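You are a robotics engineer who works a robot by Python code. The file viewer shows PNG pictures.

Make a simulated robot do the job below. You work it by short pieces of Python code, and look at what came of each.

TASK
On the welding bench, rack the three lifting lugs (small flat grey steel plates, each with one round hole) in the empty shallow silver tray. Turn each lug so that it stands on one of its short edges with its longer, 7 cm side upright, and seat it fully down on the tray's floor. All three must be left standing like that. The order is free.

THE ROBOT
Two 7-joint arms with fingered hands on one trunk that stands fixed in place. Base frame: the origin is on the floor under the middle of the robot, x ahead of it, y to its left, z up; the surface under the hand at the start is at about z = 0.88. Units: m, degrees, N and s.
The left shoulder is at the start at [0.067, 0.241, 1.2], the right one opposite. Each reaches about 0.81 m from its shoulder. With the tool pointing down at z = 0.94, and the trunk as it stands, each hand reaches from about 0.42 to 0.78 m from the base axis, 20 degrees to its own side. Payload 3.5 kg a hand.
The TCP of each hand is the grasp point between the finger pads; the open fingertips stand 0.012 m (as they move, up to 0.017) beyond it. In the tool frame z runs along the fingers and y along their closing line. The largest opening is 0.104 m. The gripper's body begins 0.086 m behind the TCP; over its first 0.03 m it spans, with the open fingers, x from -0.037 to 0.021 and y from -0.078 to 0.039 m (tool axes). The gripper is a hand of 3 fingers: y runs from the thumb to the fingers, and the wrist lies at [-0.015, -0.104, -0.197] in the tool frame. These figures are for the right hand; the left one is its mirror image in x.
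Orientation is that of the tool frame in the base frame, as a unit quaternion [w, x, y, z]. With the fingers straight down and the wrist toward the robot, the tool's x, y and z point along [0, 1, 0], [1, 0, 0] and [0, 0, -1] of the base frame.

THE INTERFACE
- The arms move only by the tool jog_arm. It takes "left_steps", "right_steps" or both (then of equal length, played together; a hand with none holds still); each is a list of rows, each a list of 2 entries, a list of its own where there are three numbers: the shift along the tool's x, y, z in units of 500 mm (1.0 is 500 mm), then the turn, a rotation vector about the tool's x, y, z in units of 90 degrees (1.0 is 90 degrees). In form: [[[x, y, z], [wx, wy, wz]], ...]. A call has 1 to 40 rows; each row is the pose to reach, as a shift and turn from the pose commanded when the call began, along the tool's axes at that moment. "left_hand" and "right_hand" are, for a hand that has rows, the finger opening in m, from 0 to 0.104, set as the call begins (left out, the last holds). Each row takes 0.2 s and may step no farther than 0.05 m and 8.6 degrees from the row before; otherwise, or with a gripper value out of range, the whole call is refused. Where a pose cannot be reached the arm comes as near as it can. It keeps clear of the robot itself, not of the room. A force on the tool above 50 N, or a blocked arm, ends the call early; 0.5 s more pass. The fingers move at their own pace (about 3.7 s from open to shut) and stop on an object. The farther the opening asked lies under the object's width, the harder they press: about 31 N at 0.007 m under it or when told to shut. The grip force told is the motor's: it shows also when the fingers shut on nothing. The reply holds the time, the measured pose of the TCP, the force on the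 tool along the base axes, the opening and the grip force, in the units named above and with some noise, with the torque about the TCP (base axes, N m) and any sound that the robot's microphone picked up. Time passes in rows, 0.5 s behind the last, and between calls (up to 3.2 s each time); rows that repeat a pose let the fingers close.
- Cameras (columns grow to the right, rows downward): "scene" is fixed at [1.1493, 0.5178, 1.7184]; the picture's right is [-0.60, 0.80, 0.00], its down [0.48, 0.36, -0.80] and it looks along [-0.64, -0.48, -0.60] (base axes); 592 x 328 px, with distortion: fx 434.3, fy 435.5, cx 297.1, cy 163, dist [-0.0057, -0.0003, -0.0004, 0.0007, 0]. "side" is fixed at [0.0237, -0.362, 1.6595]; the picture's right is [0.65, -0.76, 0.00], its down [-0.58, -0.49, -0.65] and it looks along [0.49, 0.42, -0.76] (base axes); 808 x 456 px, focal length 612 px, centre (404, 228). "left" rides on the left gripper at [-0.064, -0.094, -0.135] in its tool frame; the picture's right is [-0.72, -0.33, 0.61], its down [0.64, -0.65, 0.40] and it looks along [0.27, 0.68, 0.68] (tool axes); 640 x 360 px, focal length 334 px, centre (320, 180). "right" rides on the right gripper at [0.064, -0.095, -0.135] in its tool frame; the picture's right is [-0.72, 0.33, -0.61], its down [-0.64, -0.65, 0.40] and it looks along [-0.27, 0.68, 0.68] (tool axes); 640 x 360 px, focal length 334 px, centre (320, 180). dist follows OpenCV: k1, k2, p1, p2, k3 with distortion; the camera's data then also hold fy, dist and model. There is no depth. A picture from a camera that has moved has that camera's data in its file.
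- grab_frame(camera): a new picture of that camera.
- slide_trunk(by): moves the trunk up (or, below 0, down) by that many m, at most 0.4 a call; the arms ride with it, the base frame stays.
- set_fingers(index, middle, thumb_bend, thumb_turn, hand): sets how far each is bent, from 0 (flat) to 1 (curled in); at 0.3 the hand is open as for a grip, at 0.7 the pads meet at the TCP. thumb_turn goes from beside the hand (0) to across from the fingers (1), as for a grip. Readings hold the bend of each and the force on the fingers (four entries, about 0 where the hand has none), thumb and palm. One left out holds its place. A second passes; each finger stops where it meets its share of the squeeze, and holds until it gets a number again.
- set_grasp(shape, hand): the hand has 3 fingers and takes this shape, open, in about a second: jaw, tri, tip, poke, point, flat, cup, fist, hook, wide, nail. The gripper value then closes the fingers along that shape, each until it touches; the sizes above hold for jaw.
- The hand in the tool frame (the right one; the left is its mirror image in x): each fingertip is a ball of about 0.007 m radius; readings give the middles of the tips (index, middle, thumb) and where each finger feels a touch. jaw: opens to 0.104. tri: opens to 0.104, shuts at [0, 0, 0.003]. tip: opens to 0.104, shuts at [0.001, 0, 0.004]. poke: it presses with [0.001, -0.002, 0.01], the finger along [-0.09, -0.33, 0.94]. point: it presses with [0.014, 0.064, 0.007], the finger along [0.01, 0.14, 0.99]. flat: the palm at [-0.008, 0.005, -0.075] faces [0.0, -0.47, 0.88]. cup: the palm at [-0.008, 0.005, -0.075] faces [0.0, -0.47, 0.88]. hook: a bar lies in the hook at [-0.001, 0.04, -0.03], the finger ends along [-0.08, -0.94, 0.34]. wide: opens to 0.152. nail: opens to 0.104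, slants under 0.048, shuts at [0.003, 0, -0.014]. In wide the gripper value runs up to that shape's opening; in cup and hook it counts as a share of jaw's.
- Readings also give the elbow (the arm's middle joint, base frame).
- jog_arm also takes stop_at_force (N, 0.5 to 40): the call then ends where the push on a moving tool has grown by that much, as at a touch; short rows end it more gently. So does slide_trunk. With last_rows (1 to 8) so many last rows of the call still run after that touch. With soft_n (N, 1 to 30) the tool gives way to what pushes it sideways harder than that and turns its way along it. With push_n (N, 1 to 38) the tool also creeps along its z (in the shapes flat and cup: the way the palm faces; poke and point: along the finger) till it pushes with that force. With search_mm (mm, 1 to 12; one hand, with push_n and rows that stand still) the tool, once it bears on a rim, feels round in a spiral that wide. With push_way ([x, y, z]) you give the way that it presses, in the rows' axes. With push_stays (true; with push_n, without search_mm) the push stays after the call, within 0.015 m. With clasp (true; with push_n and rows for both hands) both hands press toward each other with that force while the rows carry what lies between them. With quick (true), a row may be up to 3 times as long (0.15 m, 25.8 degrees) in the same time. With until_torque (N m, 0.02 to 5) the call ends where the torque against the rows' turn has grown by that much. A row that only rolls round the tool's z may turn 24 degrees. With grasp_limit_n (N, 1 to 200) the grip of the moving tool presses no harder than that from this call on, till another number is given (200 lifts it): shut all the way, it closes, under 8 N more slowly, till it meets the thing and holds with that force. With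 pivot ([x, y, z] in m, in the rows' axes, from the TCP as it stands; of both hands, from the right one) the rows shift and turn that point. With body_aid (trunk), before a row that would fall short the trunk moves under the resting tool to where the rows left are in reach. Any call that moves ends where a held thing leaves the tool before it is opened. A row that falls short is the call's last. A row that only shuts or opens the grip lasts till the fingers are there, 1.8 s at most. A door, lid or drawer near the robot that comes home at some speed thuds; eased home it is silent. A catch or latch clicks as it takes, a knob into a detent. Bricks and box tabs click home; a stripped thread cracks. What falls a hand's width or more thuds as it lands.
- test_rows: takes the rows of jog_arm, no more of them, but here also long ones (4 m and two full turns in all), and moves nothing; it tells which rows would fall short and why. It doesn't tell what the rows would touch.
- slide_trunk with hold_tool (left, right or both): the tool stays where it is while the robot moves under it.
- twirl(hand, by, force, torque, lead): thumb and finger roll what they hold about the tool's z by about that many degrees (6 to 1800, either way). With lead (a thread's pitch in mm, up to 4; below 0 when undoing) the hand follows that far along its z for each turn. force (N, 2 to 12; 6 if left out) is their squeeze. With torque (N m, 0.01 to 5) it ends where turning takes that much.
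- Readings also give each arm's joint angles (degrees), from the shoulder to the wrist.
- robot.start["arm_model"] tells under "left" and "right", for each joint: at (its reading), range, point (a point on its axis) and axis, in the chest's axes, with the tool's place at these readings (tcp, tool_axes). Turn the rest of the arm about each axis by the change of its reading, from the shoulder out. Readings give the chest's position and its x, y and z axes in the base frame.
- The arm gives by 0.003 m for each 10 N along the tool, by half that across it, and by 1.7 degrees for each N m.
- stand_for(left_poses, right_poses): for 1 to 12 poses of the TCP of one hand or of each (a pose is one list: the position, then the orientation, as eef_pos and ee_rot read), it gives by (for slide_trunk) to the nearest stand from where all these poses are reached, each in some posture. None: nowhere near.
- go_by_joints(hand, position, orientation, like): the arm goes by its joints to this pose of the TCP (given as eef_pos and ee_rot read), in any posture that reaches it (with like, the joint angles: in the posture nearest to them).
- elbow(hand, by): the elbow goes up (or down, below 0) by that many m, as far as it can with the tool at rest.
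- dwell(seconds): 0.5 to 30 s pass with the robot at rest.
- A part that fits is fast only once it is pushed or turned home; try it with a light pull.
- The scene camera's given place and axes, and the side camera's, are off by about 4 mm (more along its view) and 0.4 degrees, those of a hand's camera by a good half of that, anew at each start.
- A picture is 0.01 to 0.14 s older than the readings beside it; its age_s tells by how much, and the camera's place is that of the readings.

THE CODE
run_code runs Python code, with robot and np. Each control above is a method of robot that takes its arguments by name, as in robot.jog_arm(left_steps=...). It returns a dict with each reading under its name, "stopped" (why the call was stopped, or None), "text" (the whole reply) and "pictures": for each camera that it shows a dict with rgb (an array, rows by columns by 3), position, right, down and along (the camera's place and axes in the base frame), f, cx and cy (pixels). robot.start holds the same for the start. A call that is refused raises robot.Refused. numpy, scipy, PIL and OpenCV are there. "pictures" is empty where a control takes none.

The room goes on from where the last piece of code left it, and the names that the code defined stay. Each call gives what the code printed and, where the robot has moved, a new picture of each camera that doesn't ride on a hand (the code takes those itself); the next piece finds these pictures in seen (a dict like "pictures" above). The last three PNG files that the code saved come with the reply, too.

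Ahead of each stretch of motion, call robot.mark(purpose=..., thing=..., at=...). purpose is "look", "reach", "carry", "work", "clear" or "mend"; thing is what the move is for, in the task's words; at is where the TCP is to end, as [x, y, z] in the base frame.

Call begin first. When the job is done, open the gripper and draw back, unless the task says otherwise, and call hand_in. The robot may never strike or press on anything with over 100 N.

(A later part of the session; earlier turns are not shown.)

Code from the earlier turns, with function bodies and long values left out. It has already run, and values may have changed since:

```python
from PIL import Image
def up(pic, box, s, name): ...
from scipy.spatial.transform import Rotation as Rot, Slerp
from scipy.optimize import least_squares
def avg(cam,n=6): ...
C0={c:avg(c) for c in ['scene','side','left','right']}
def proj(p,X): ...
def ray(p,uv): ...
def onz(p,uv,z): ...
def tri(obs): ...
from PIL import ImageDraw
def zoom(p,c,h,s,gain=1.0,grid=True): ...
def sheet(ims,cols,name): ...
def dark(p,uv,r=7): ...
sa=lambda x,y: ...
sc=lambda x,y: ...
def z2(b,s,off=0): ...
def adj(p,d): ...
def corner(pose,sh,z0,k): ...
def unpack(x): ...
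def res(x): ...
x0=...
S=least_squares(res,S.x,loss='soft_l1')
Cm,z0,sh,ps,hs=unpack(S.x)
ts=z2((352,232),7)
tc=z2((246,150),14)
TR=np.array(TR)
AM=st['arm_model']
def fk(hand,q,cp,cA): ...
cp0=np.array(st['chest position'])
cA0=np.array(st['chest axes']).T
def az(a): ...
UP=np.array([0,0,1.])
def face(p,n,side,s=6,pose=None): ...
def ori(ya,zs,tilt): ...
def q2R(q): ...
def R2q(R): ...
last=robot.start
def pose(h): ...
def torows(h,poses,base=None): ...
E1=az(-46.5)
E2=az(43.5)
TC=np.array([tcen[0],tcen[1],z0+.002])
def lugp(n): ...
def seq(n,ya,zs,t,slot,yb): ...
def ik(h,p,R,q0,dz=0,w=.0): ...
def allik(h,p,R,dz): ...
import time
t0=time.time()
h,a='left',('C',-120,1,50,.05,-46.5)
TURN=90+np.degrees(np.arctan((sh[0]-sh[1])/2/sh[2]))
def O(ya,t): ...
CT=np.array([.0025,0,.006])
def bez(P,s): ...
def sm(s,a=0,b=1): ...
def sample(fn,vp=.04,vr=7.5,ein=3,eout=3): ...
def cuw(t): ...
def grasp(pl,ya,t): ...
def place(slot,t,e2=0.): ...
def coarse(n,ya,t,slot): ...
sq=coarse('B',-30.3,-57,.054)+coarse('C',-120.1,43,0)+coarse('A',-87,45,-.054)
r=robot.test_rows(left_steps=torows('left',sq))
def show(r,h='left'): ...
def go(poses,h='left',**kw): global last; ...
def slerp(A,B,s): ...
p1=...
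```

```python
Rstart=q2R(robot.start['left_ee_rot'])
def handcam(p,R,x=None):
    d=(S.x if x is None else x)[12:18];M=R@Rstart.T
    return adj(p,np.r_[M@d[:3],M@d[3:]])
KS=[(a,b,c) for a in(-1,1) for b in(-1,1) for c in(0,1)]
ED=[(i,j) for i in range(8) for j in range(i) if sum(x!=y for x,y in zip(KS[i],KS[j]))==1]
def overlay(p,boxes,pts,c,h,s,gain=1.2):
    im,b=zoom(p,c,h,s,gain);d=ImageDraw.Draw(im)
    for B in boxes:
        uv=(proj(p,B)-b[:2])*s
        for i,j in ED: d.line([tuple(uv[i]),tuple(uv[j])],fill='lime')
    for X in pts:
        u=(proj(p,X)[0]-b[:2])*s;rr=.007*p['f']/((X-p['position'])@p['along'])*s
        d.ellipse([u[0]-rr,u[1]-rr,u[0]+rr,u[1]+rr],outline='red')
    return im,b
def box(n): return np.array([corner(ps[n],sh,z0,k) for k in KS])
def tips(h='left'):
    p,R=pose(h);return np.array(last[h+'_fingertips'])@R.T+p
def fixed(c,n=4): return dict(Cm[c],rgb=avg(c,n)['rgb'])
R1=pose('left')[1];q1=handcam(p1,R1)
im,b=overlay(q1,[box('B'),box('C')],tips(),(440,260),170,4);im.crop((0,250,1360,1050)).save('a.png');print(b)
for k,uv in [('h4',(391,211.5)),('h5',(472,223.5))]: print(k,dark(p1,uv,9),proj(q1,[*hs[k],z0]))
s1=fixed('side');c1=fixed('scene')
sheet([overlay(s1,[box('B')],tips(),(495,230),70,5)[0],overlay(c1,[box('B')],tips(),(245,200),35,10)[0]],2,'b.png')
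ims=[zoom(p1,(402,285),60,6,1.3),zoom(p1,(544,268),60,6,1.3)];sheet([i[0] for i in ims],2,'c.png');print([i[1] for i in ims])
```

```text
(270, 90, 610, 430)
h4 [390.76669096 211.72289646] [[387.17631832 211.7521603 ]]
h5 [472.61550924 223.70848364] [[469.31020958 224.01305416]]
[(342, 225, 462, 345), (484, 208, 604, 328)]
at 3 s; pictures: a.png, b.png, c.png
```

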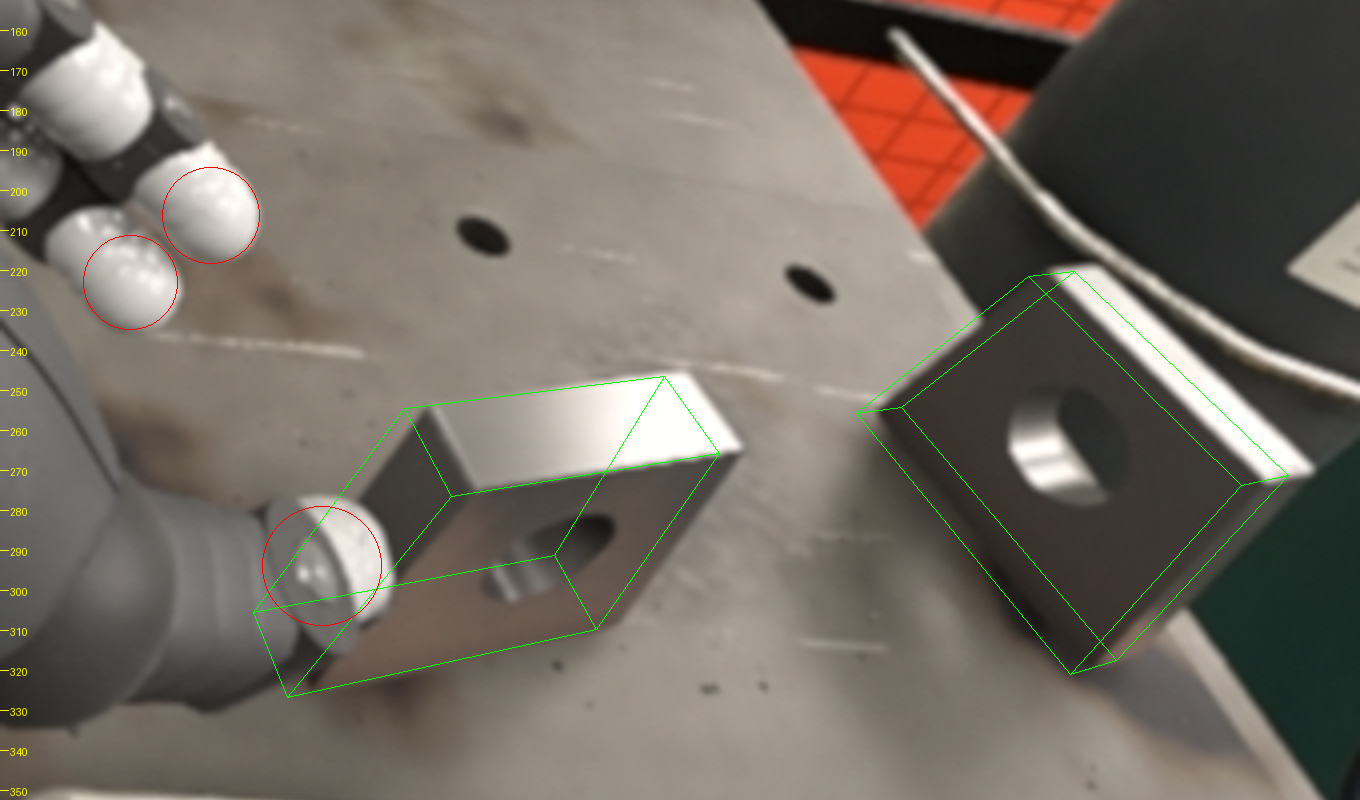

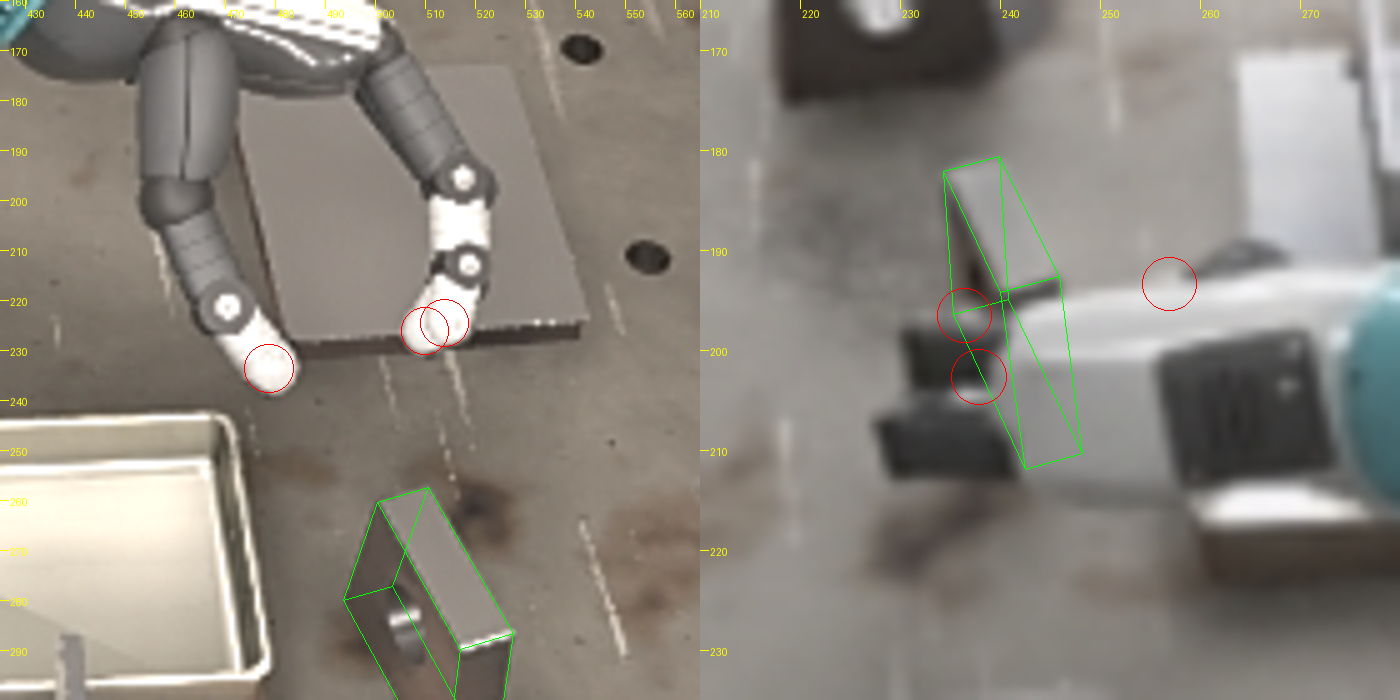

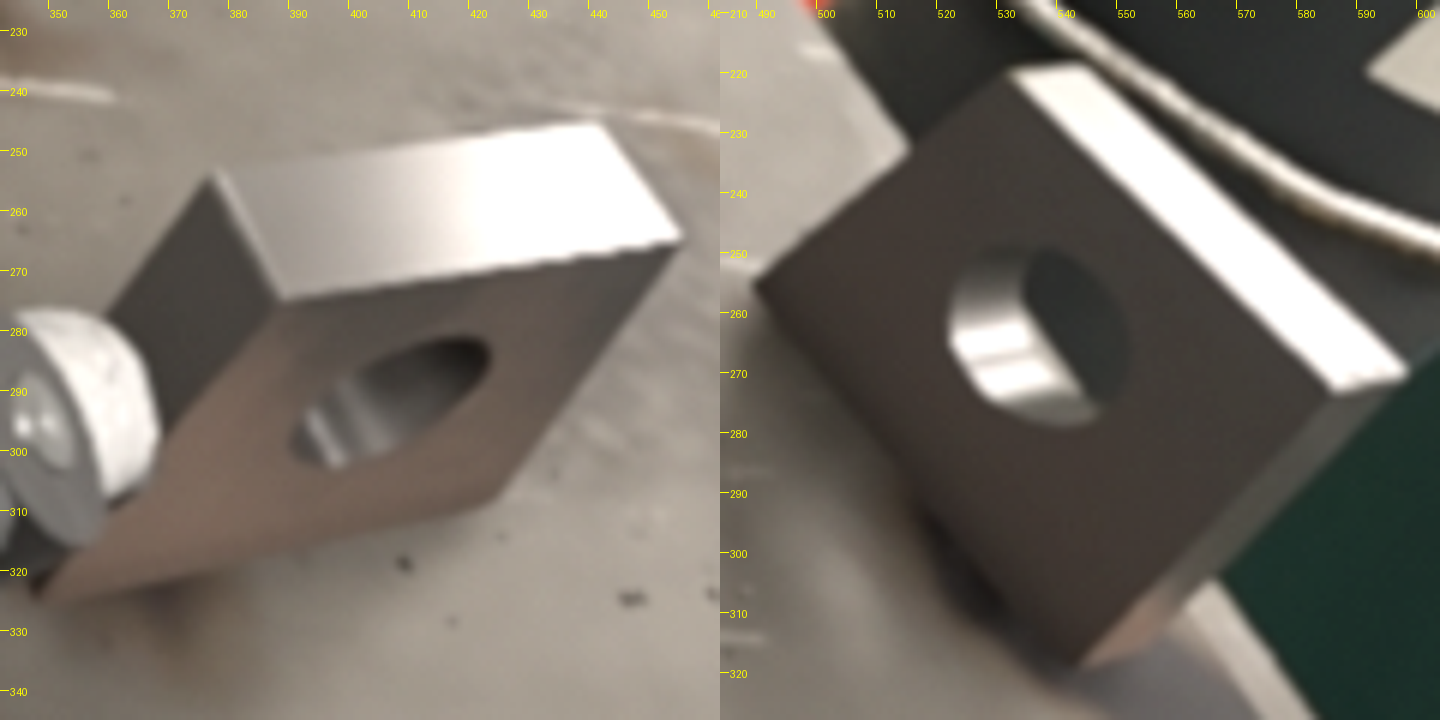

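```python
b1=z2((342,225),6);b2=z2((484,208),6,720)
VIEWS=[dict(p=p1,R=R1,holes={'h4':dark(p1,(391,211.5),9),'h5':dark(p1,(472,223.5),9)},
 lugs={'B':{(1,-1,1):b1(215,168),(1,1,1):b1(281,302),(-1,1,1):b1(684,240),(-1,-1,1):b1(600,119),(1,1,0):b1(34,606),(-1,1,0):b1(493,503)},
       'C':{(1,1,1):b2(1008,70),(1,-1,1):b2(1083,62),(-1,-1,1):b2(1411,377),(-1,1,1):b2(1337,395),(1,1,0):b2(750,286),(-1,1,0):b2(1075,670)}})]
T1=tips()
PTS=[('side',T1[2],(425+272/5,160+368/5)),('side',T1[1],(425+425/5,160+329/5)),(0,T1[0],(270+211/4,90+(250+214)/4)),(0,T1[1],(270+133/4,90+(250+282)/4))]
N0=len(x0)
def vcam(i,x): return adj(handcam(VIEWS[i]['p'],VIEWS[i]['R'],x),x[N0+6*i:N0+6*i+6])
def res2(x):
    r=list(res(x));Cm,z0,sh,ps,hs=unpack(x)
    for i,v in enumerate(VIEWS):
        d=x[N0+6*i:N0+6*i+6];r+=list(d[:3]/.0006)+list(d[3:]/np.radians(.1));c=vcam(i,x)
        for k,uv in v['holes'].items(): r+=list((proj(c,[*hs[k],z0])[0]-uv)/.4)
        for n,o in v['lugs'].items():
            for k,uv in o.items(): r+=list((proj(c,corner(ps[n],sh,z0,k))[0]-uv)/.7)
    for c,X,uv in PTS: r+=list((proj(Cm[c] if isinstance(c,str) else vcam(c,x),X)[0]-uv)/(.6 if isinstance(c,str) else 1.5))
    return np.array(r)
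def refit():
    global S,Cm,z0,sh,ps,hs
    x=np.r_[S.x,np.zeros(N0+6*len(VIEWS)-len(S.x))]
    S=least_squares(res2,x,loss='soft_l1',x_scale=.001);Cm,z0,sh,ps,hs=unpack(S.x)
    print(S.x[:24].reshape(4,6).round(4),S.x[N0:].round(4));print(z0,sh,{n:(p[:2].round(4),np.degrees(p[2]).round(1)) for n,p in ps.items()});print(np.abs(S.fun[24:]).max(),S.fun[24:].std(),S.fun[-8:].round(1))
    print(np.sqrt(np.diag(np.linalg.inv(S.jac.T@S.jac)))[24:38].round(4), np.linalg.norm(hs['h1']-hs['h5']))
refit()
def trayfit():
    global TR,TC
    TR=np.array([tri([(Cm['side'],ts(*a)),(Cm['scene'],tc(*b))])[0] for a,b in [((166,106),(966,885)),((829,77),(190,946)),((888,441),(173,603)),((182,471),(897,553)),((611,385),(462,447)),((663,923),(428,92))]])
    c=TR[:4].mean(0);TC=np.array([c[0],c[1],z0+.002]);print(c,[((X-TC)@np.array([E1,E2,UP]).T).round(4) for X in TR])
trayfit()
print(p1['position'], pose('left')[0]+R1@np.array([-.064,-.094,-.135]), Rstart.T@(C0['left']['position']-robot.start['left_eef_pos']),R1.T@(p1['position']-pose('left')[0]))
```

```text
[[ 0.001   0.0001 -0.0014  0.0025 -0.0012 -0.0019]
 [-0.0004 -0.0011 -0.0044 -0.001   0.0002 -0.001 ]
 [-0.0015 -0.002   0.0009 -0.0033  0.0006 -0.0035]
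 [-0.0033  0.0009  0.0037 -0.0006  0.0015 -0.0004]] [ 0.0003 -0.0001 -0.0004  0.001  -0.0014  0.0006]
0.8923131363760872 [0.0688891  0.05472832 0.05880008 0.01633049] {'A': (array([0.5886, 0.1665]), np.float64(2.9)), 'B': (array([ 0.5178, -0.1475]), np.float64(59.6)), 'C': (array([ 0.4364, -0.2766]), np.float64(-30.3))}
2.1713358464952157 0.6016325532374641 [-0.4  0.4  0.6  0.6  0.6 -0.1  0.2 -0.3]
[0.0009 0.0004 0.0003 0.0004 0.0002 0.0009 0.0008 0.0076 0.0006 0.0006
 0.0047 0.0007 0.0008 0.0057] 0.399929817217989
[ 0.46208002 -0.03298937  0.91541634] [array([-0.0735,  0.0486,  0.0206]), array([0.0737, 0.0487, 0.0212]), array([ 0.0731, -0.049 ,  0.0217]), array([-0.0733, -0.0482,  0.021 ]), array([ 0.0138, -0.0535,  0.0527]), array([ 0.0117, -0.173 ,  0.0529])]
[0.5133 0.0286 1.0997] [0.51326494 0.02869951 1.09974873] [-0.06396608 -0.09479051 -0.1365    ] [-0.06399628 -0.09391943 -0.13491633]
at 3 s; pictures: none, as the robot has not moved
```

```python
CT=np.array([.0023,0,.0037]);TURN=90+np.degrees(np.arctan((sh[0]-sh[1])/2/sh[2]));print(TURN);TURN=97.0
p0,R0=pose('left');g,R=grasp(ps['B'],np.degrees(ps['B'][2])-90,-57)
robot.mark(purpose='reach',thing='the lifting lug next to the tray',at=g.tolist())
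go(sample(lambda s:(p0+(g-p0)*s,slerp(R0,R,s)),vp=.02,ein=1,eout=2),left_hand=.032)
def grip(w,n=1,**kw):
    global last
    last=robot.jog_arm(left_steps=[[[0,0,0],[0,0,0]]]*n,left_hand=w,**kw);show(last)
p2=avg('left',3);q2=handcam(p2,pose('left')[1])
sheet([overlay(q2,[box('B')],tips(),(350,260),90,4)[0],overlay(fixed('side'),[box('B')],tips(),(505,270),45,8)[0]],2,'a.png')
a=np.degrees(ps['B'][2]);print((tips()-lugp('B'))@np.array([az(a),az(a+90),UP]).T)
```

```text
96.86619251246206
stopped: None t 4.5
  eef_pos [0.5285, -0.1301, 0.9411]
  ee_rot [0.236, 0.762, 0.438, -0.414]
  ft_force [0.8, -0.8, -0.3]
  ft_torque [-0.01, 0.01, -0.04]
  finger_gap 0.0316
  gripper_force 0.0
  finger forces [0.1, 0.0, 0.1, 0.1, 0.1, 0.1]
  fingertips [[-0.0051, 0.023, 0.004], [0.0108, 0.0229, 0.0045], [0.0001, -0.0237, 0.0031]]
  joint angles [56.0, 4.4, -48.3, 66.6, 81.7, -50.3, 18.1]
  elbow [0.3042, 0.2436, 1.0148]
  left joints allow a turn about the tool's z of [40.0, -90.0]
  err [1.3 1.4 1. ] [0.15 0.11 0.08]
[[ 0.01437915 -0.02344452  0.05080926]
 [ 0.0226354  -0.02329157  0.03721216]
 [ 0.01790198  0.0232721   0.04708275]]
at 5 s; pictures: scene, side, a.png
```

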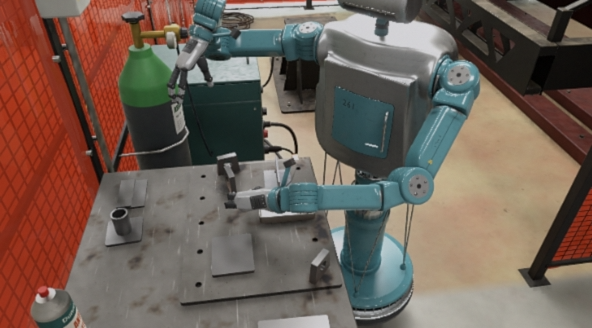

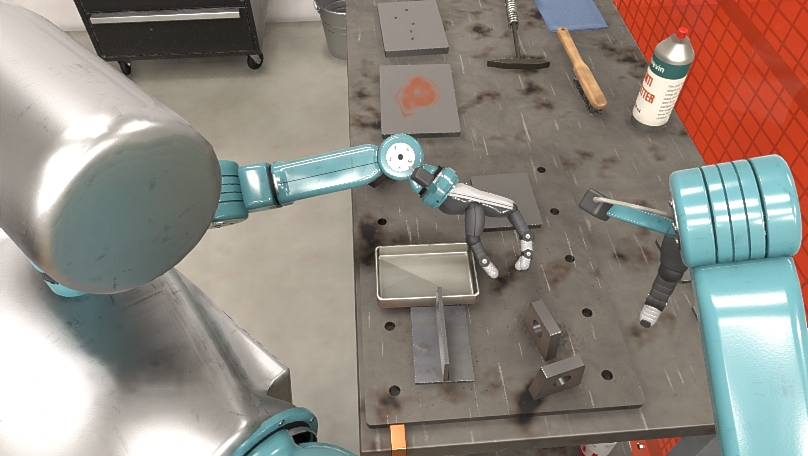

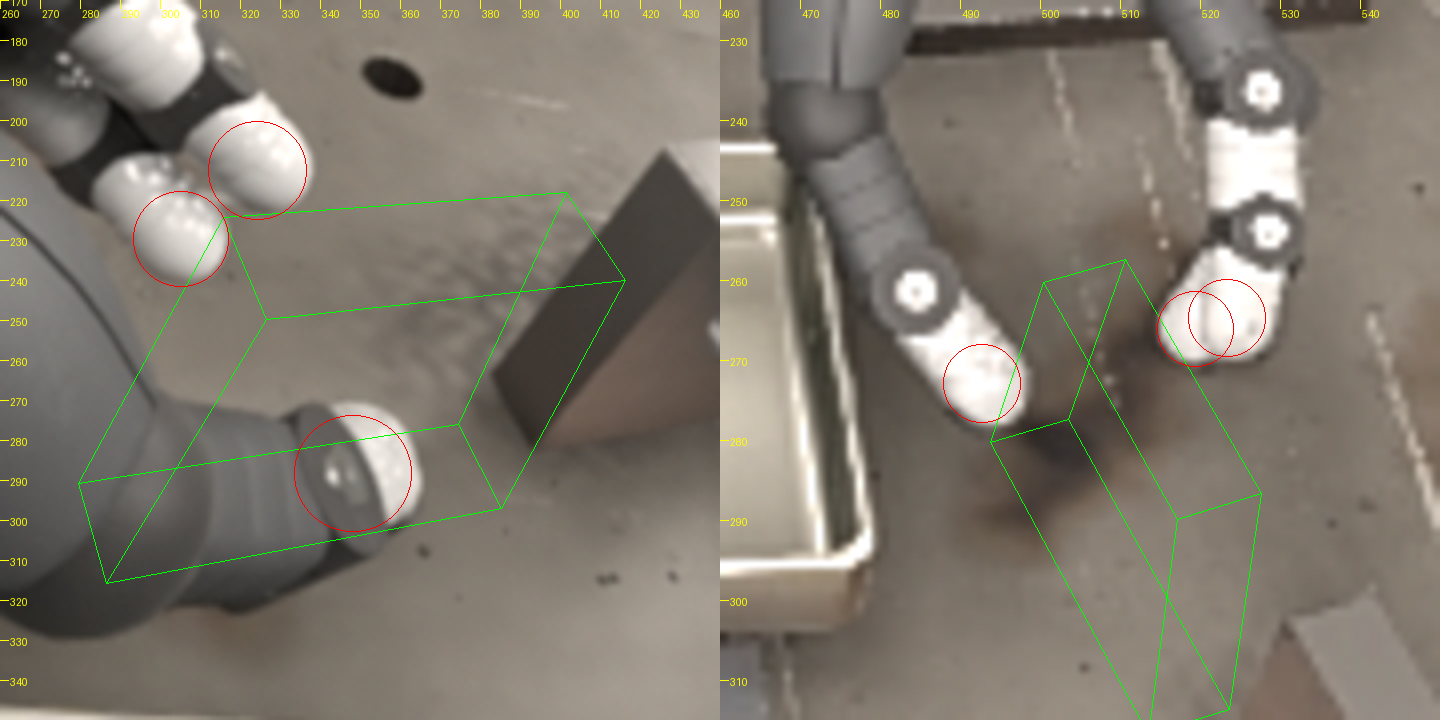

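```python
print(last['text'])
s2=fixed('side',6);c2=fixed('scene',6);r2=avg('right',4);r2c=adj(r2,S.x[18:24]);p2=avg('left',4);R2=pose('left')[1];q2=handcam(p2,R2)
print(r2['position'],C0['right']['position'])
a=overlay(s2,[box('C')],[],(552,348),60,6);b=overlay(r2c,[box('C')],[],(80,260),90,4);sheet([a[0],b[0]],2,'a.png');print(a[1],b[1])
a=overlay(q2,[box('C')],[],(490,250),120,4);b=overlay(c2,[box('C')],[],(230,172),30,8);sheet([a[0],b[0]],2,'b.png');print(a[1],b[1])
a=overlay(c2,[box('A')],[],(300,240),60,6);a[0].save('c.png')
```

```text
clock: 4.5
left_eef_pos: [0.5285, -0.1301, 0.9411]
left_ee_rot: [0.236, 0.762, 0.438, -0.414]
left_ft_force: [0.8, -0.8, -0.3]
left_ft_torque: [-0.01, 0.01, -0.04]
left_finger_gap: 0.0316
left_gripper_force: 0.0
left_shape: jaw
left_bend: [0.57, 0.58, 0.58, 1.0]
left_finger forces: [0.1, 0.0, 0.1, 0.1, 0.1, 0.1]
left_fingertips: [[-0.0051, 0.023, 0.004], [0.0108, 0.0229, 0.0045], [0.0001, -0.0237, 0.0031]]
left_joint angles: [56.0, 4.4, -48.3, 66.6, 81.7, -50.3, 18.1]
left_elbow: [0.3042, 0.2436, 1.0148]
right_eef_pos: [0.4708, -0.3362, 1.1603]
right_ee_rot: [0.0, 0.708, 0.707, 0.0]
right_ft_force: [0.0, 0.3, -0.5]
right_ft_torque: [-0.01, 0.0, 0.01]
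right_finger_gap: 0.1037
right_gripper_force: 0.0
right_shape: jaw
right_bend: [0.3, 0.3, 0.3, 0.97]
right_finger forces: [0.1, 0.0, 0.0, 0.0, 0.0, 0.0]
right_fingertips: [[0.0058, 0.0577, 0.0029], [-0.0116, 0.0595, 0.0038], [-0.0007, -0.0589, 0.0026]]
right_joint angles: [78.7, 62.7, -32.3, 115.9, -108.3, 103.9, -141.2]
right_elbow: [0.2179, -0.4981, 1.1723]
left joints allow a turn about the tool's z of: [40.0, -90.0]
trunk travel left (down, up): [-0.297, 0.457]
chest position: [0.0465, 0.0007, 1.2018]
chest axes: [[0.9915, 0.0, -0.1305], [0.0, 1.0, 0.0001], [0.1305, -0.0001, 0.9915]]
[ 0.3766 -0.272   1.2945] [ 0.3765 -0.2718  1.2946]
(492, 288, 612, 408) (-10, 170, 170, 350)
(370, 130, 610, 370) (200, 142, 260, 202)
at 5 s; pictures: a.png, b.png, c.png
```

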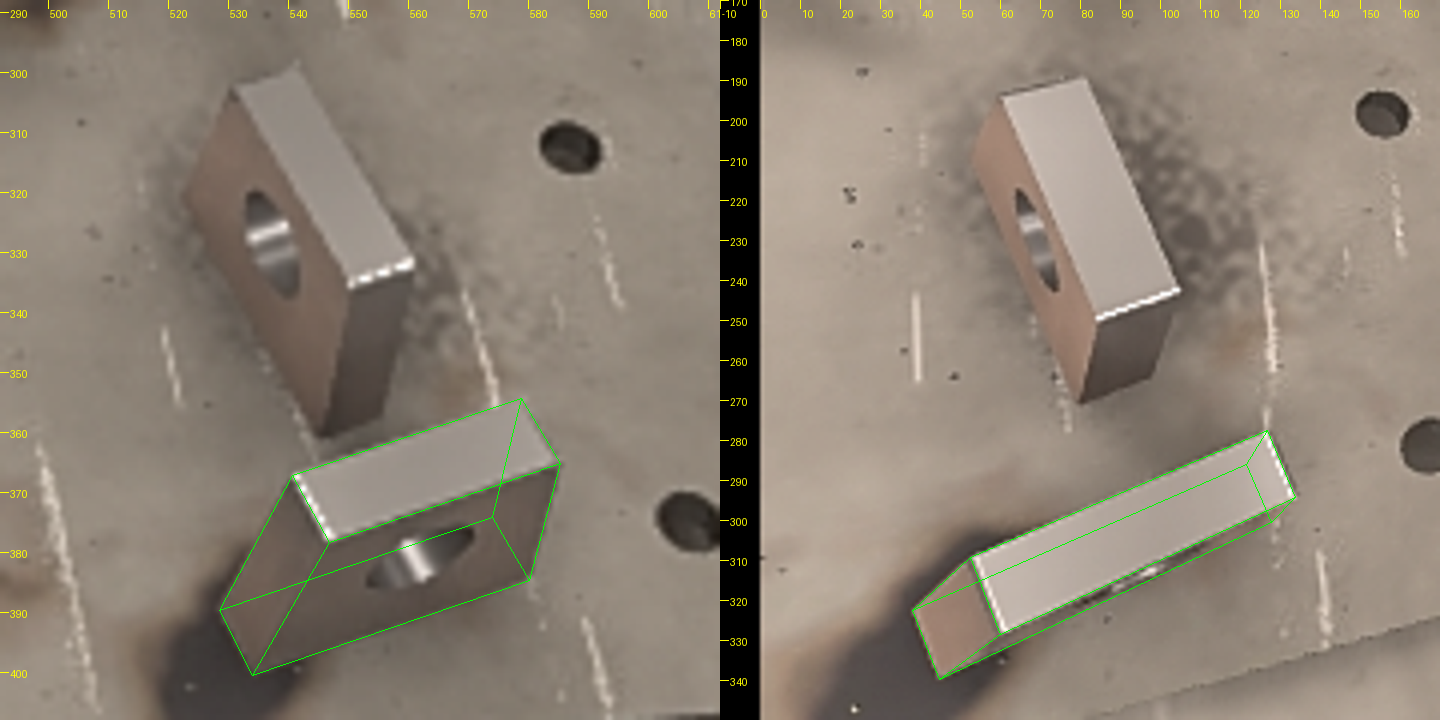

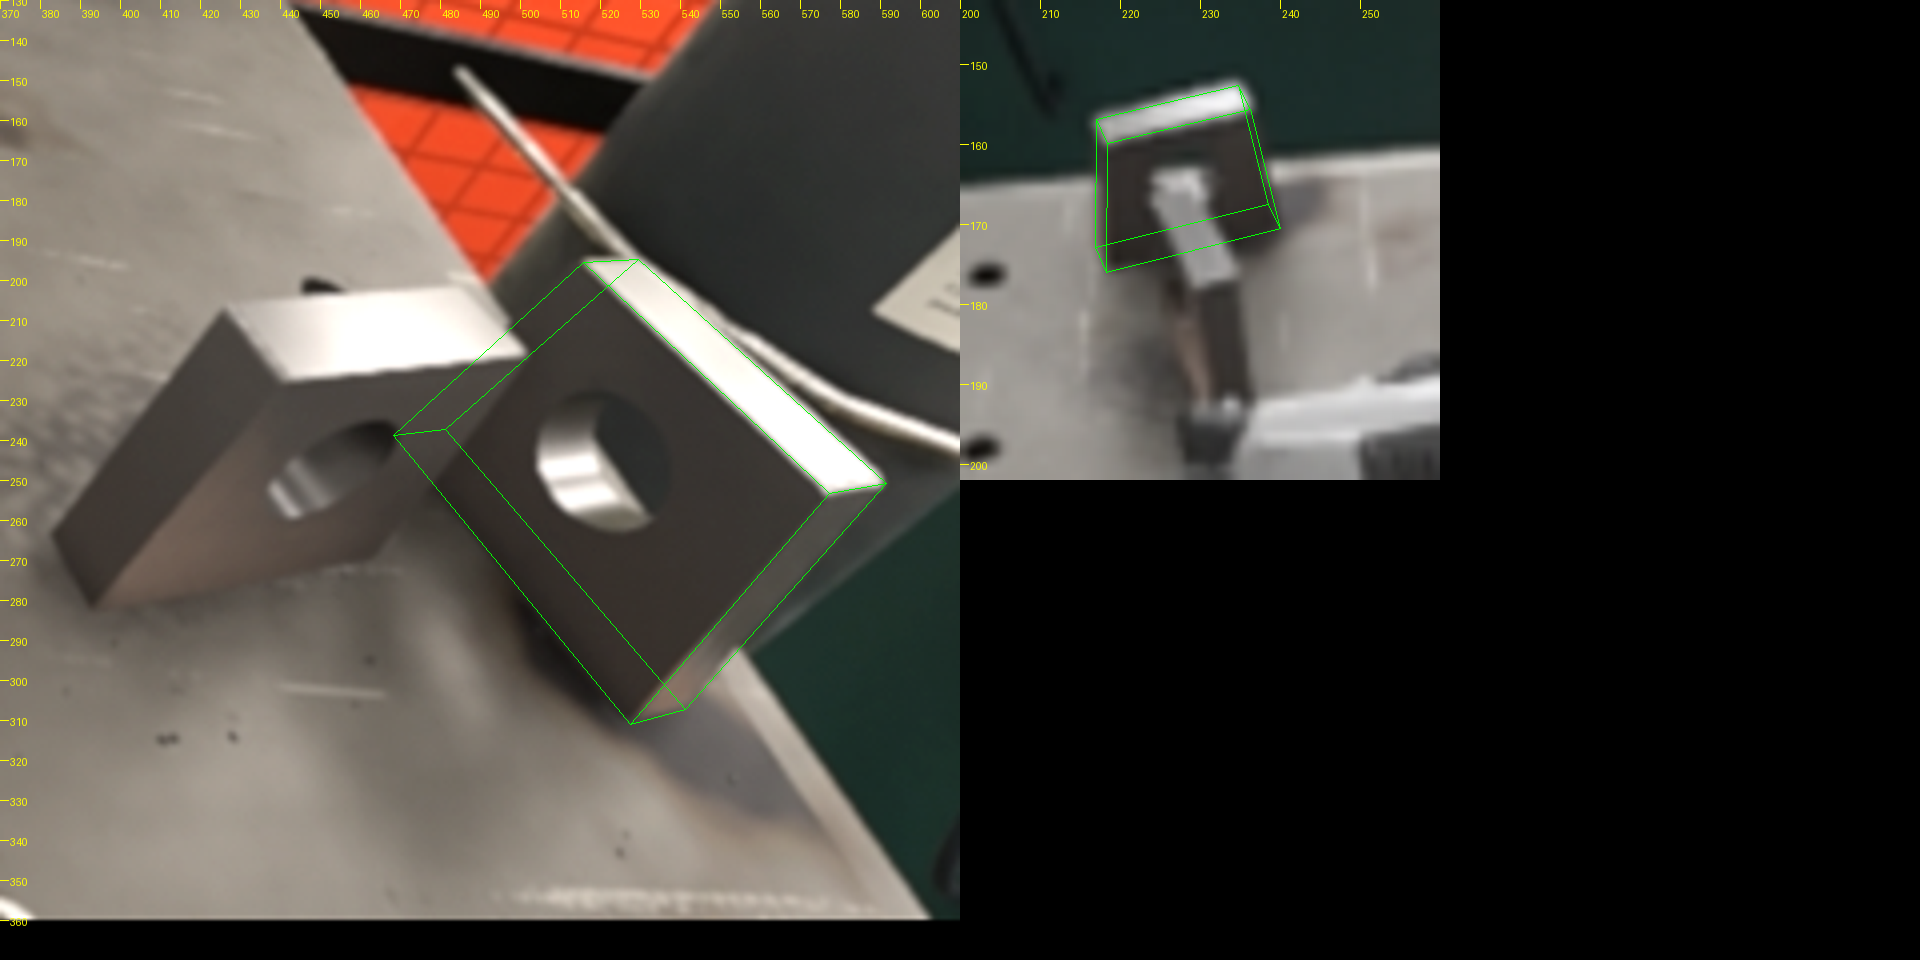

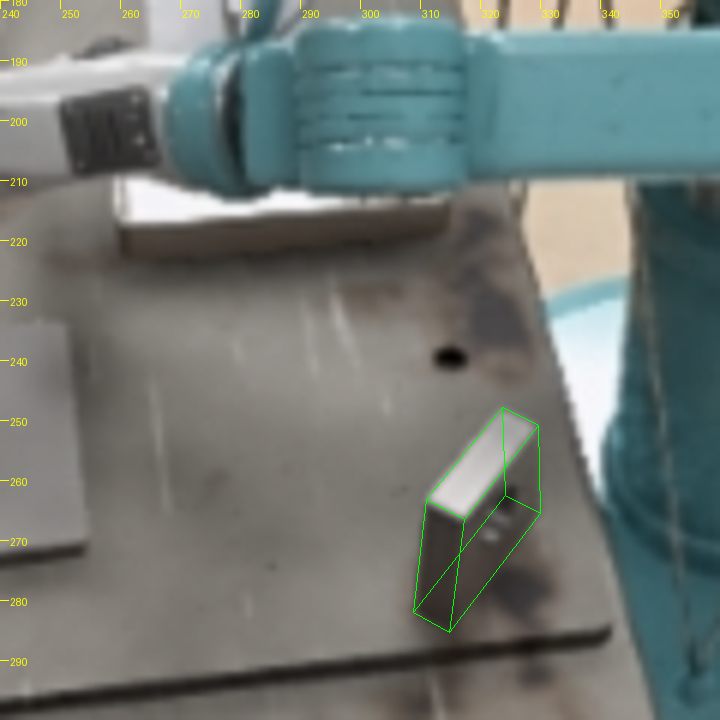

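```python
u1=z2((492,288),6);u2=z2((-10,170),4,720);u3=z2((370,130),4)
ob=[(s2,{(1,1,1):u1(231,88),(1,-1,1):u1(298,66),(-1,-1,1):u1(416,265),(-1,1,1):u1(349,287),(-1,1,0):u1(319,440),(-1,-1,0):u1(382,418),(1,1,0):u1(180,195)}),
(r2c,{(1,1,1):u2(1001,97),(1,-1,1):u2(1087,77),(-1,-1,1):u2(1181,291),(-1,1,1):u2(1096,321),(-1,1,0):u2(1080,405),(-1,-1,0):u2(1152,377)}),
(q2,{(1,-1,1):u3(224,305),(1,1,1):u3(283,382),(-1,1,1):u3(529,355),(-1,-1,1):u3(469,285),(1,-1,0):u3(49,533),(1,1,0):u3(92,611)})]
def fitlug(ob,x0):
    s=least_squares(lambda x:np.concatenate([proj(p,corner(x,sh,z0,k))[0]-uv for p,o in ob for k,uv in o.items()]),x0,x_scale=.01)
    print(s.x[:2].round(4),np.degrees(s.x[2]).round(1),np.abs(s.fun).max().round(1),s.fun.std().round(2));return s.x
for o in ob: fitlug([o],ps['B'])
B2=fitlug(ob,ps['B']);ps['B2']=B2
for t in [-57,-52]:
    sq=coarse('B2',np.degrees(B2[2])-90,t,.054)+coarse('C',-120.3,43,0)+coarse('A',-87,45,-.054)
    print(robot.test_rows(left_steps=torows('left',sq))['text'])
    print(allik('left',*sq[1],0),allik('left',*sq[5],0))
p0,R0=pose('left');print(R0.T@(sq[1][0]-p0))
```

```text
[ 0.4851 -0.2207] 60.4 0.7 0.32
[ 0.4851 -0.2212] 60.5 0.6 0.34
[ 0.4853 -0.2211] 60.0 1.0 0.58
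[ 0.4853 -0.2211] 60.2 1.1 0.46
every row is in reach
left fingertips at the last pose, as now bent (base frame): [[0.486, 0.032, 1.01], [0.494, 0.039, 0.997], [0.457, 0.069, 1.006]]
[[69, 3, -78, 67, -88, 28, -148], [67, 3, -75, 67, 90, -30, 32]] [[103, -10, -113, 95, -139, 81, -120], [31, -22, -50, 95, 148, 88, 164], [88, -6, -100, 95, 28, -90, 46]]
every row is in reach
left fingertips at the last pose, as now bent (base frame): [[0.486, 0.032, 1.01], [0.494, 0.039, 0.997], [0.457, 0.069, 1.006]]
[[75, 3, -86, 69, -91, 26, -139], [71, 3, -78, 69, 83, -31, 40]] [[102, -13, -114, 94, -141, 85, -121], [30, -22, -53, 94, 144, 87, 164], [85, -8, -100, 94, 22, -94, 42]]
[-0.04462649  0.00840373  0.06931612]
at 5 s; pictures: scene, side
```

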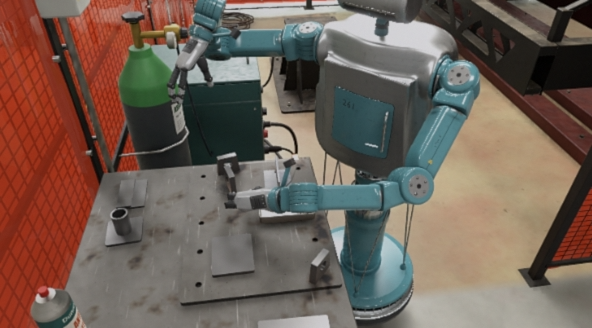

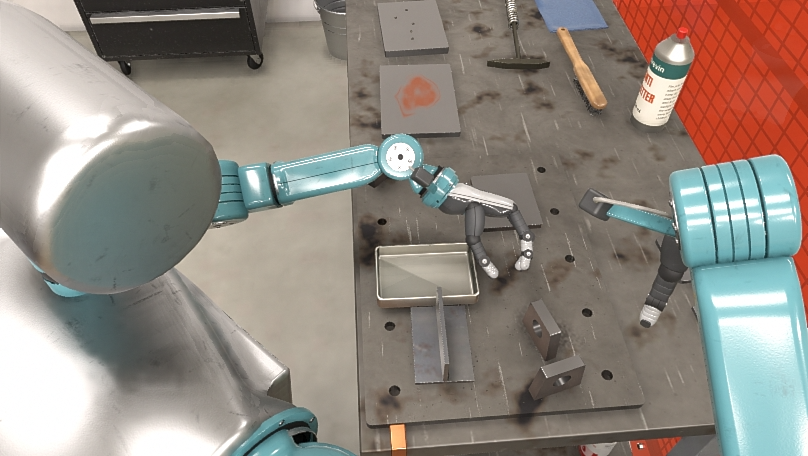

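```python
CAMT=R1.T@(p1['position']-np.array([0.5547,-0.0864,0.9725]));CAMR=R1.T@np.stack([p1['right'],p1['down'],p1['along']],1)
def campose(p):
    R=Rot.from_matrix(np.stack([p['right'],p['down'],p['along']],1)@CAMR.T).as_matrix();return p['position']-R@CAMT,R
print(campose(p2)[0],pose('left')[0])
def pose(h='left'):
    return campose(robot.grab_frame(camera='left')['pictures']['left'])
p0,R0=pose();g,R=grasp(B2,np.degrees(B2[2])-90,-57);uB=az(np.degrees(B2[2]))
robot.mark(purpose='reach',thing='the lifting lug that has shifted',at=g.tolist())
go(sample(lambda s:(bez([p0,g+.06*uB+.012*UP,g+.025*uB+.008*UP,g],s),slerp(R0,R,s)),vp=.02,ein=1,eout=2))
p3=avg('left',3);q3=handcam(p3,campose(p3)[1])
sheet([overlay(q3,[box('B2')],tips(),(350,260),90,4)[0],overlay(fixed('side'),[box('B2')],tips(),(535,320),45,8)[0]],2,'a.png')
def inlug(n):
    a=np.degrees(ps[n][2]);print(((tips()-lugp(n))@np.array([az(a),az(a+90),UP]).T*1000).round(1))
inlug('B2')
```

```text
[ 0.52883766 -0.13069554  0.94070283] [ 0.5285 -0.1301  0.9411]
stopped: None t 6.1
  eef_pos [0.4929, -0.2054, 0.9391]
  ee_rot [0.24, 0.761, 0.439, -0.414]
  ft_force [0.2, 0.1, -1.3]
  ft_torque [-0.01, 0.01, 0.0]
  finger_gap 0.0315
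  gripper_force 0.0
  finger forces [0.1, 0.0, 0.0, 0.0, 0.0, 0.0]
  fingertips [[-0.0051, 0.023, 0.004], [0.0108, 0.0229, 0.0045], [0.0001, -0.0237, 0.0031]]
  joint angles [56.9, -1.6, -57.4, 67.3, 74.9, -41.6, 29.2]
  elbow [0.3049, 0.2085, 1.0173]
  left joints allow a turn about the tool's z of [40.0, -80.0]
  err [-0.9 -0.3 -0.3] [-0.21 -0.16 -0.15]
[[ 11.8 -22.3  49.7]
 [ 20.  -22.3  36.1]
 [ 15.5  24.3  45.6]]
at 6 s; pictures: scene, side, a.png
```

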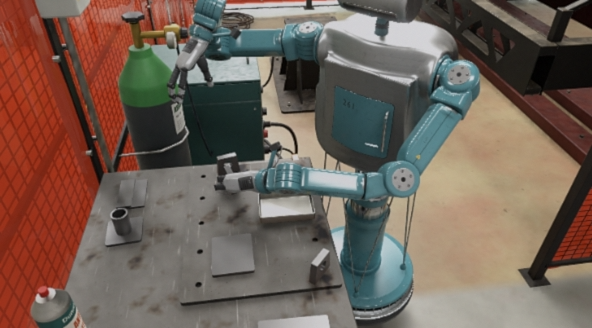

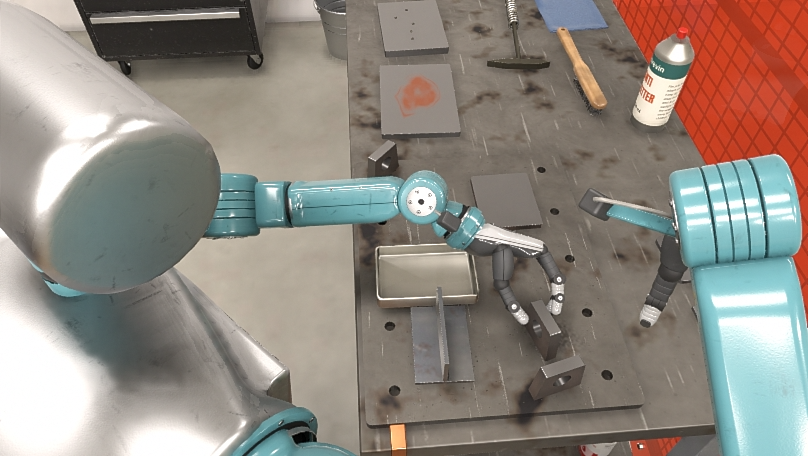

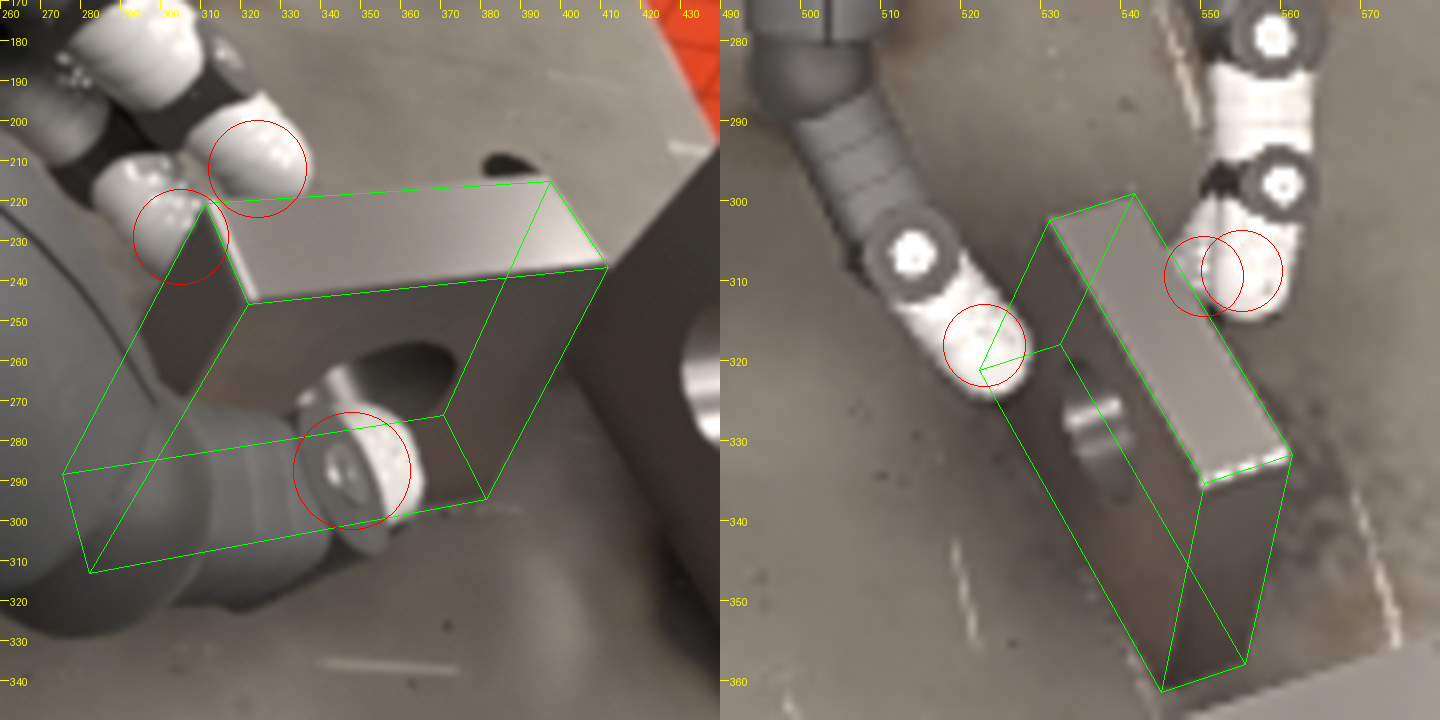

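```python
grip(0.0)
def look(bx,cs,name='a.png'):
    p=avg('left',3);q=handcam(p,campose(p)[1]);s=fixed('side');c=fixed('scene')
    X=bx[0].mean(0)
    A=[overlay(q,bx,[],(350,260),90,4),overlay(s,bx,[],proj(s,X)[0],45,8),overlay(c,bx,[],proj(c,X)[0],30,8)]
    sheet([a[0] for a in A],3,name);Image.open(name).crop((0,0,1920,720)).save(name);print([a[1] for a in A]);return q,s,c
look([box('B2')],None);inlug('B2')
```

```text
stopped: None t 7.9
  eef_pos [0.4933, -0.2051, 0.9393]
  ee_rot [0.24, 0.76, 0.439, -0.414]
  ft_force [0.1, 0.5, -0.7]
  ft_torque [-0.01, 0.0, 0.02]
  finger_gap 0.0086
  gripper_force 30.7
  finger forces [19.6, 9.4, 0.1, 0.0, 28.6, 0.0]
  fingertips [[-0.0072, 0.0116, 0.0037], [0.0112, 0.0119, 0.0032], [-0.0001, -0.0137, 0.0032]]
  joint angles [56.8, -1.6, -57.3, 67.3, 74.9, -41.6, 29.1]
  elbow [0.3049, 0.2085, 1.0173]
  left_mean force [0.51, 0.14, 0.1]
  left_touch [[-0.0068, 0.0068, 0.0035], [0.0109, 0.009, 0.0039], [-0.0005, -0.0078, 0.0027]]
  right_mean force [-0.31, 0.08, -0.14]
  left joints allow a turn about the tool's z of [40.0, -80.0]
[(260, 170, 440, 350), (497, 283, 587, 373), (199, 149, 259, 209)]
[[ 11.4 -11.   51.7]
 [ 21.8 -11.4  36.6]
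 [ 15.7  14.2  45.9]]
at 8 s; pictures: scene, side, a.png
```

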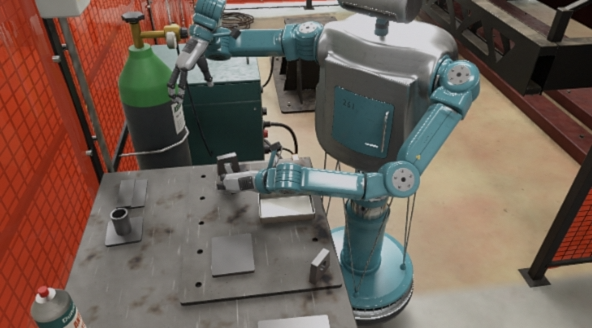

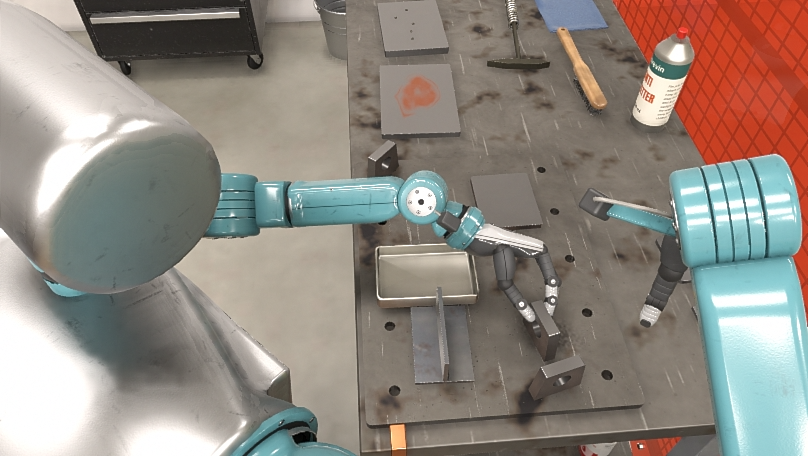

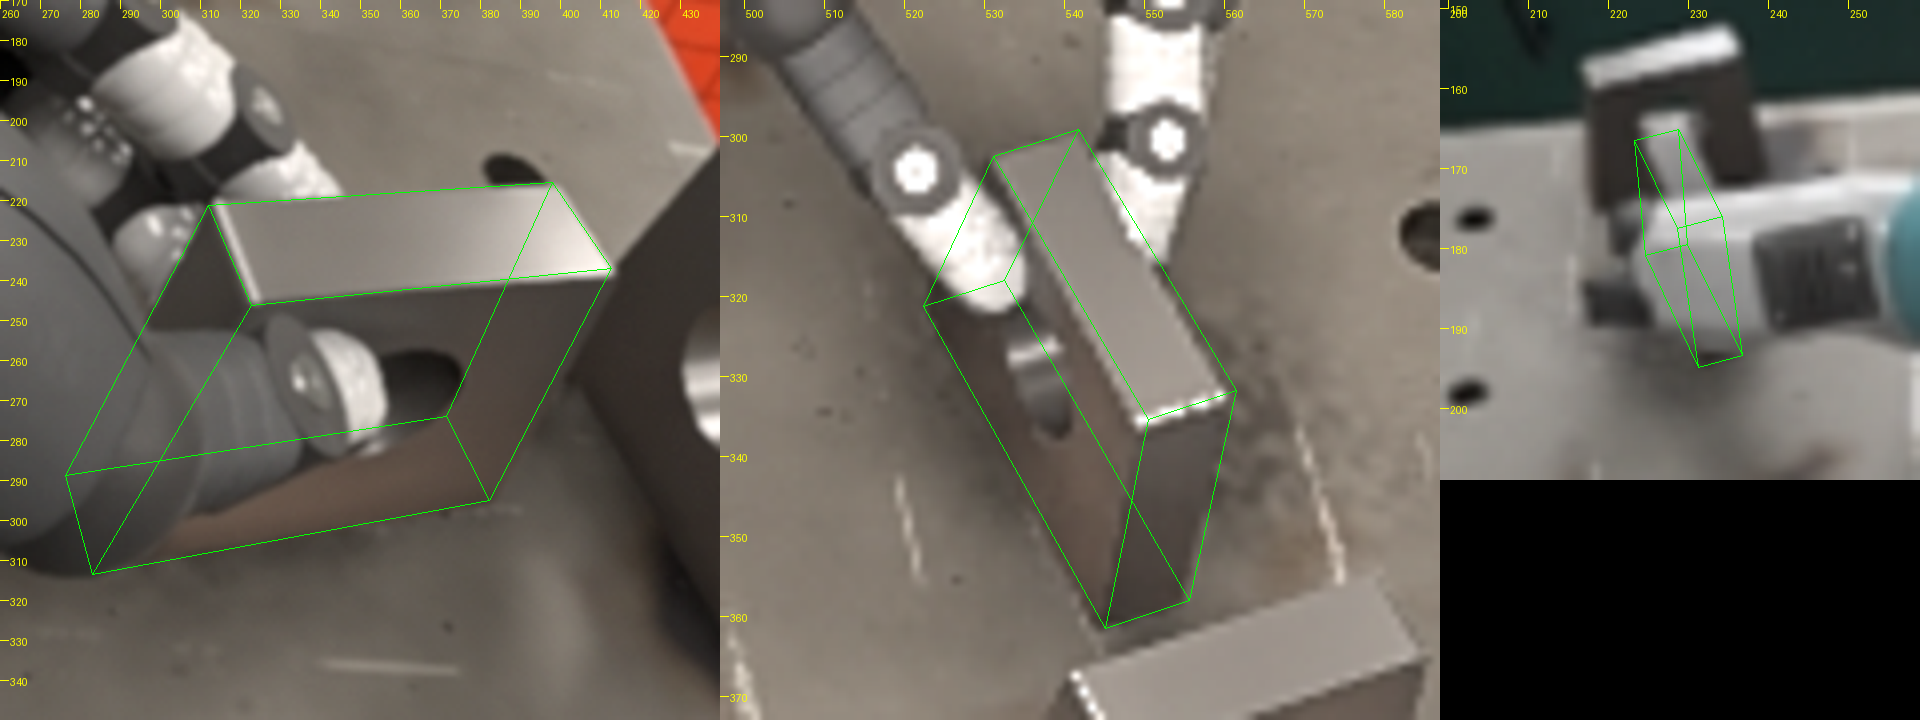

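```python
LC=np.array([corner((0,0,0),sh,0,k) for k in KS])
def lugT(n): return lugp(n),Rot.from_euler('z',ps[n][2]).as_matrix()
def rel(T,P): return P[1].T@(T[0]-P[0]),P[1].T@T[1]
def mul(P,T): return P[0]+P[1]@T[0],P[1]@T[1]
def inv(T): return -T[1].T@T[0],T[1].T
def bx(T): return LC@T[1].T+T[0]
p0,R0=pose();INH=rel(lugT('B2'),(p0,R0))
pl,Rb=place(.054,-57,.002);hov=pl+.035*UP
print(((bx(mul((pl,Rb),INH))-TC)@np.array([E1,E2,UP]).T*1000).round(1))
path=sample(lambda s:(bez([p0,p0+.11*UP,hov+.09*UP,hov],s),slerp(R0,Rb,sm(s,.08,.92))),vp=.025,vr=6.5)
print(len(path),[round(bx(mul(P,INH))[:,2].min(),3) for P in path]);r=robot.test_rows(left_steps=torows('left',path));print(r['text'])
if 'every row is in reach' in r['text']:
    robot.mark(purpose='carry',thing='first lifting lug',at=pl.tolist())
    go(path);V=look([bx(mul(pose(),INH))],None)
```

```text
[[ 62.6  31.6   0.3]
 [ 62.9 -27.6   0.1]
 [ 46.2  31.5   0.3]
 [ 46.5 -27.7   0. ]
 [ 62.4  23.1  68.7]
 [ 62.7 -34.4  54.4]
 [ 46.1  23.   68.6]
 [ 46.4 -34.4  54.4]]
21 [np.float64(0.898), np.float64(0.911), np.float64(0.928), np.float64(0.944), np.float64(0.95), np.float64(0.954), np.float64(0.956), np.float64(0.958), np.float64(0.959), np.float64(0.961), np.float64(0.962), np.float64(0.964), np.float64(0.965), np.float64(0.967), np.float64(0.968), np.float64(0.969), np.float64(0.968), np.float64(0.962), np.float64(0.948), np.float64(0.935), np.float64(0.929)]
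every row is in reach
left fingertips at the last pose, as now bent (base frame): [[0.488, -0.098, 0.968], [0.498, -0.09, 0.979], [0.475, -0.078, 0.974]]
stopped: None t 12.5
  eef_pos [0.4827, -0.089, 0.9759]
  ee_rot [-0.127, 0.873, 0.35, 0.315]
  ft_force [0.9, 0.2, -3.8]
  ft_torque [-0.02, 0.05, -0.01]
  finger_gap 0.0083
  gripper_force 31.1
  finger forces [22.1, 8.7, 0.1, 0.0, 30.4, 0.1]
  fingertips [[-0.008, 0.011, 0.0038], [0.0101, 0.012, 0.0047], [-0.0012, -0.0124, 0.0022]]
  joint angles [87.9, -5.1, -93.3, 96.9, 28.5, -94.5, 40.8]
  elbow [0.3604, 0.1859, 1.1506]
  left_touch [[-0.0082, 0.0063, 0.004], [0.0114, 0.0071, 0.0026], [-0.0011, -0.0083, 0.0035]]
  left joints allow a turn about the tool's z of [100.0, -40.0]
  err [-1.  0. -0.] [0.13 0.17 0.18]
[(260, 170, 440, 350), (418, 206, 508, 296), (235, 161, 295, 221)]
at 13 s; pictures: scene, side, a.png
```

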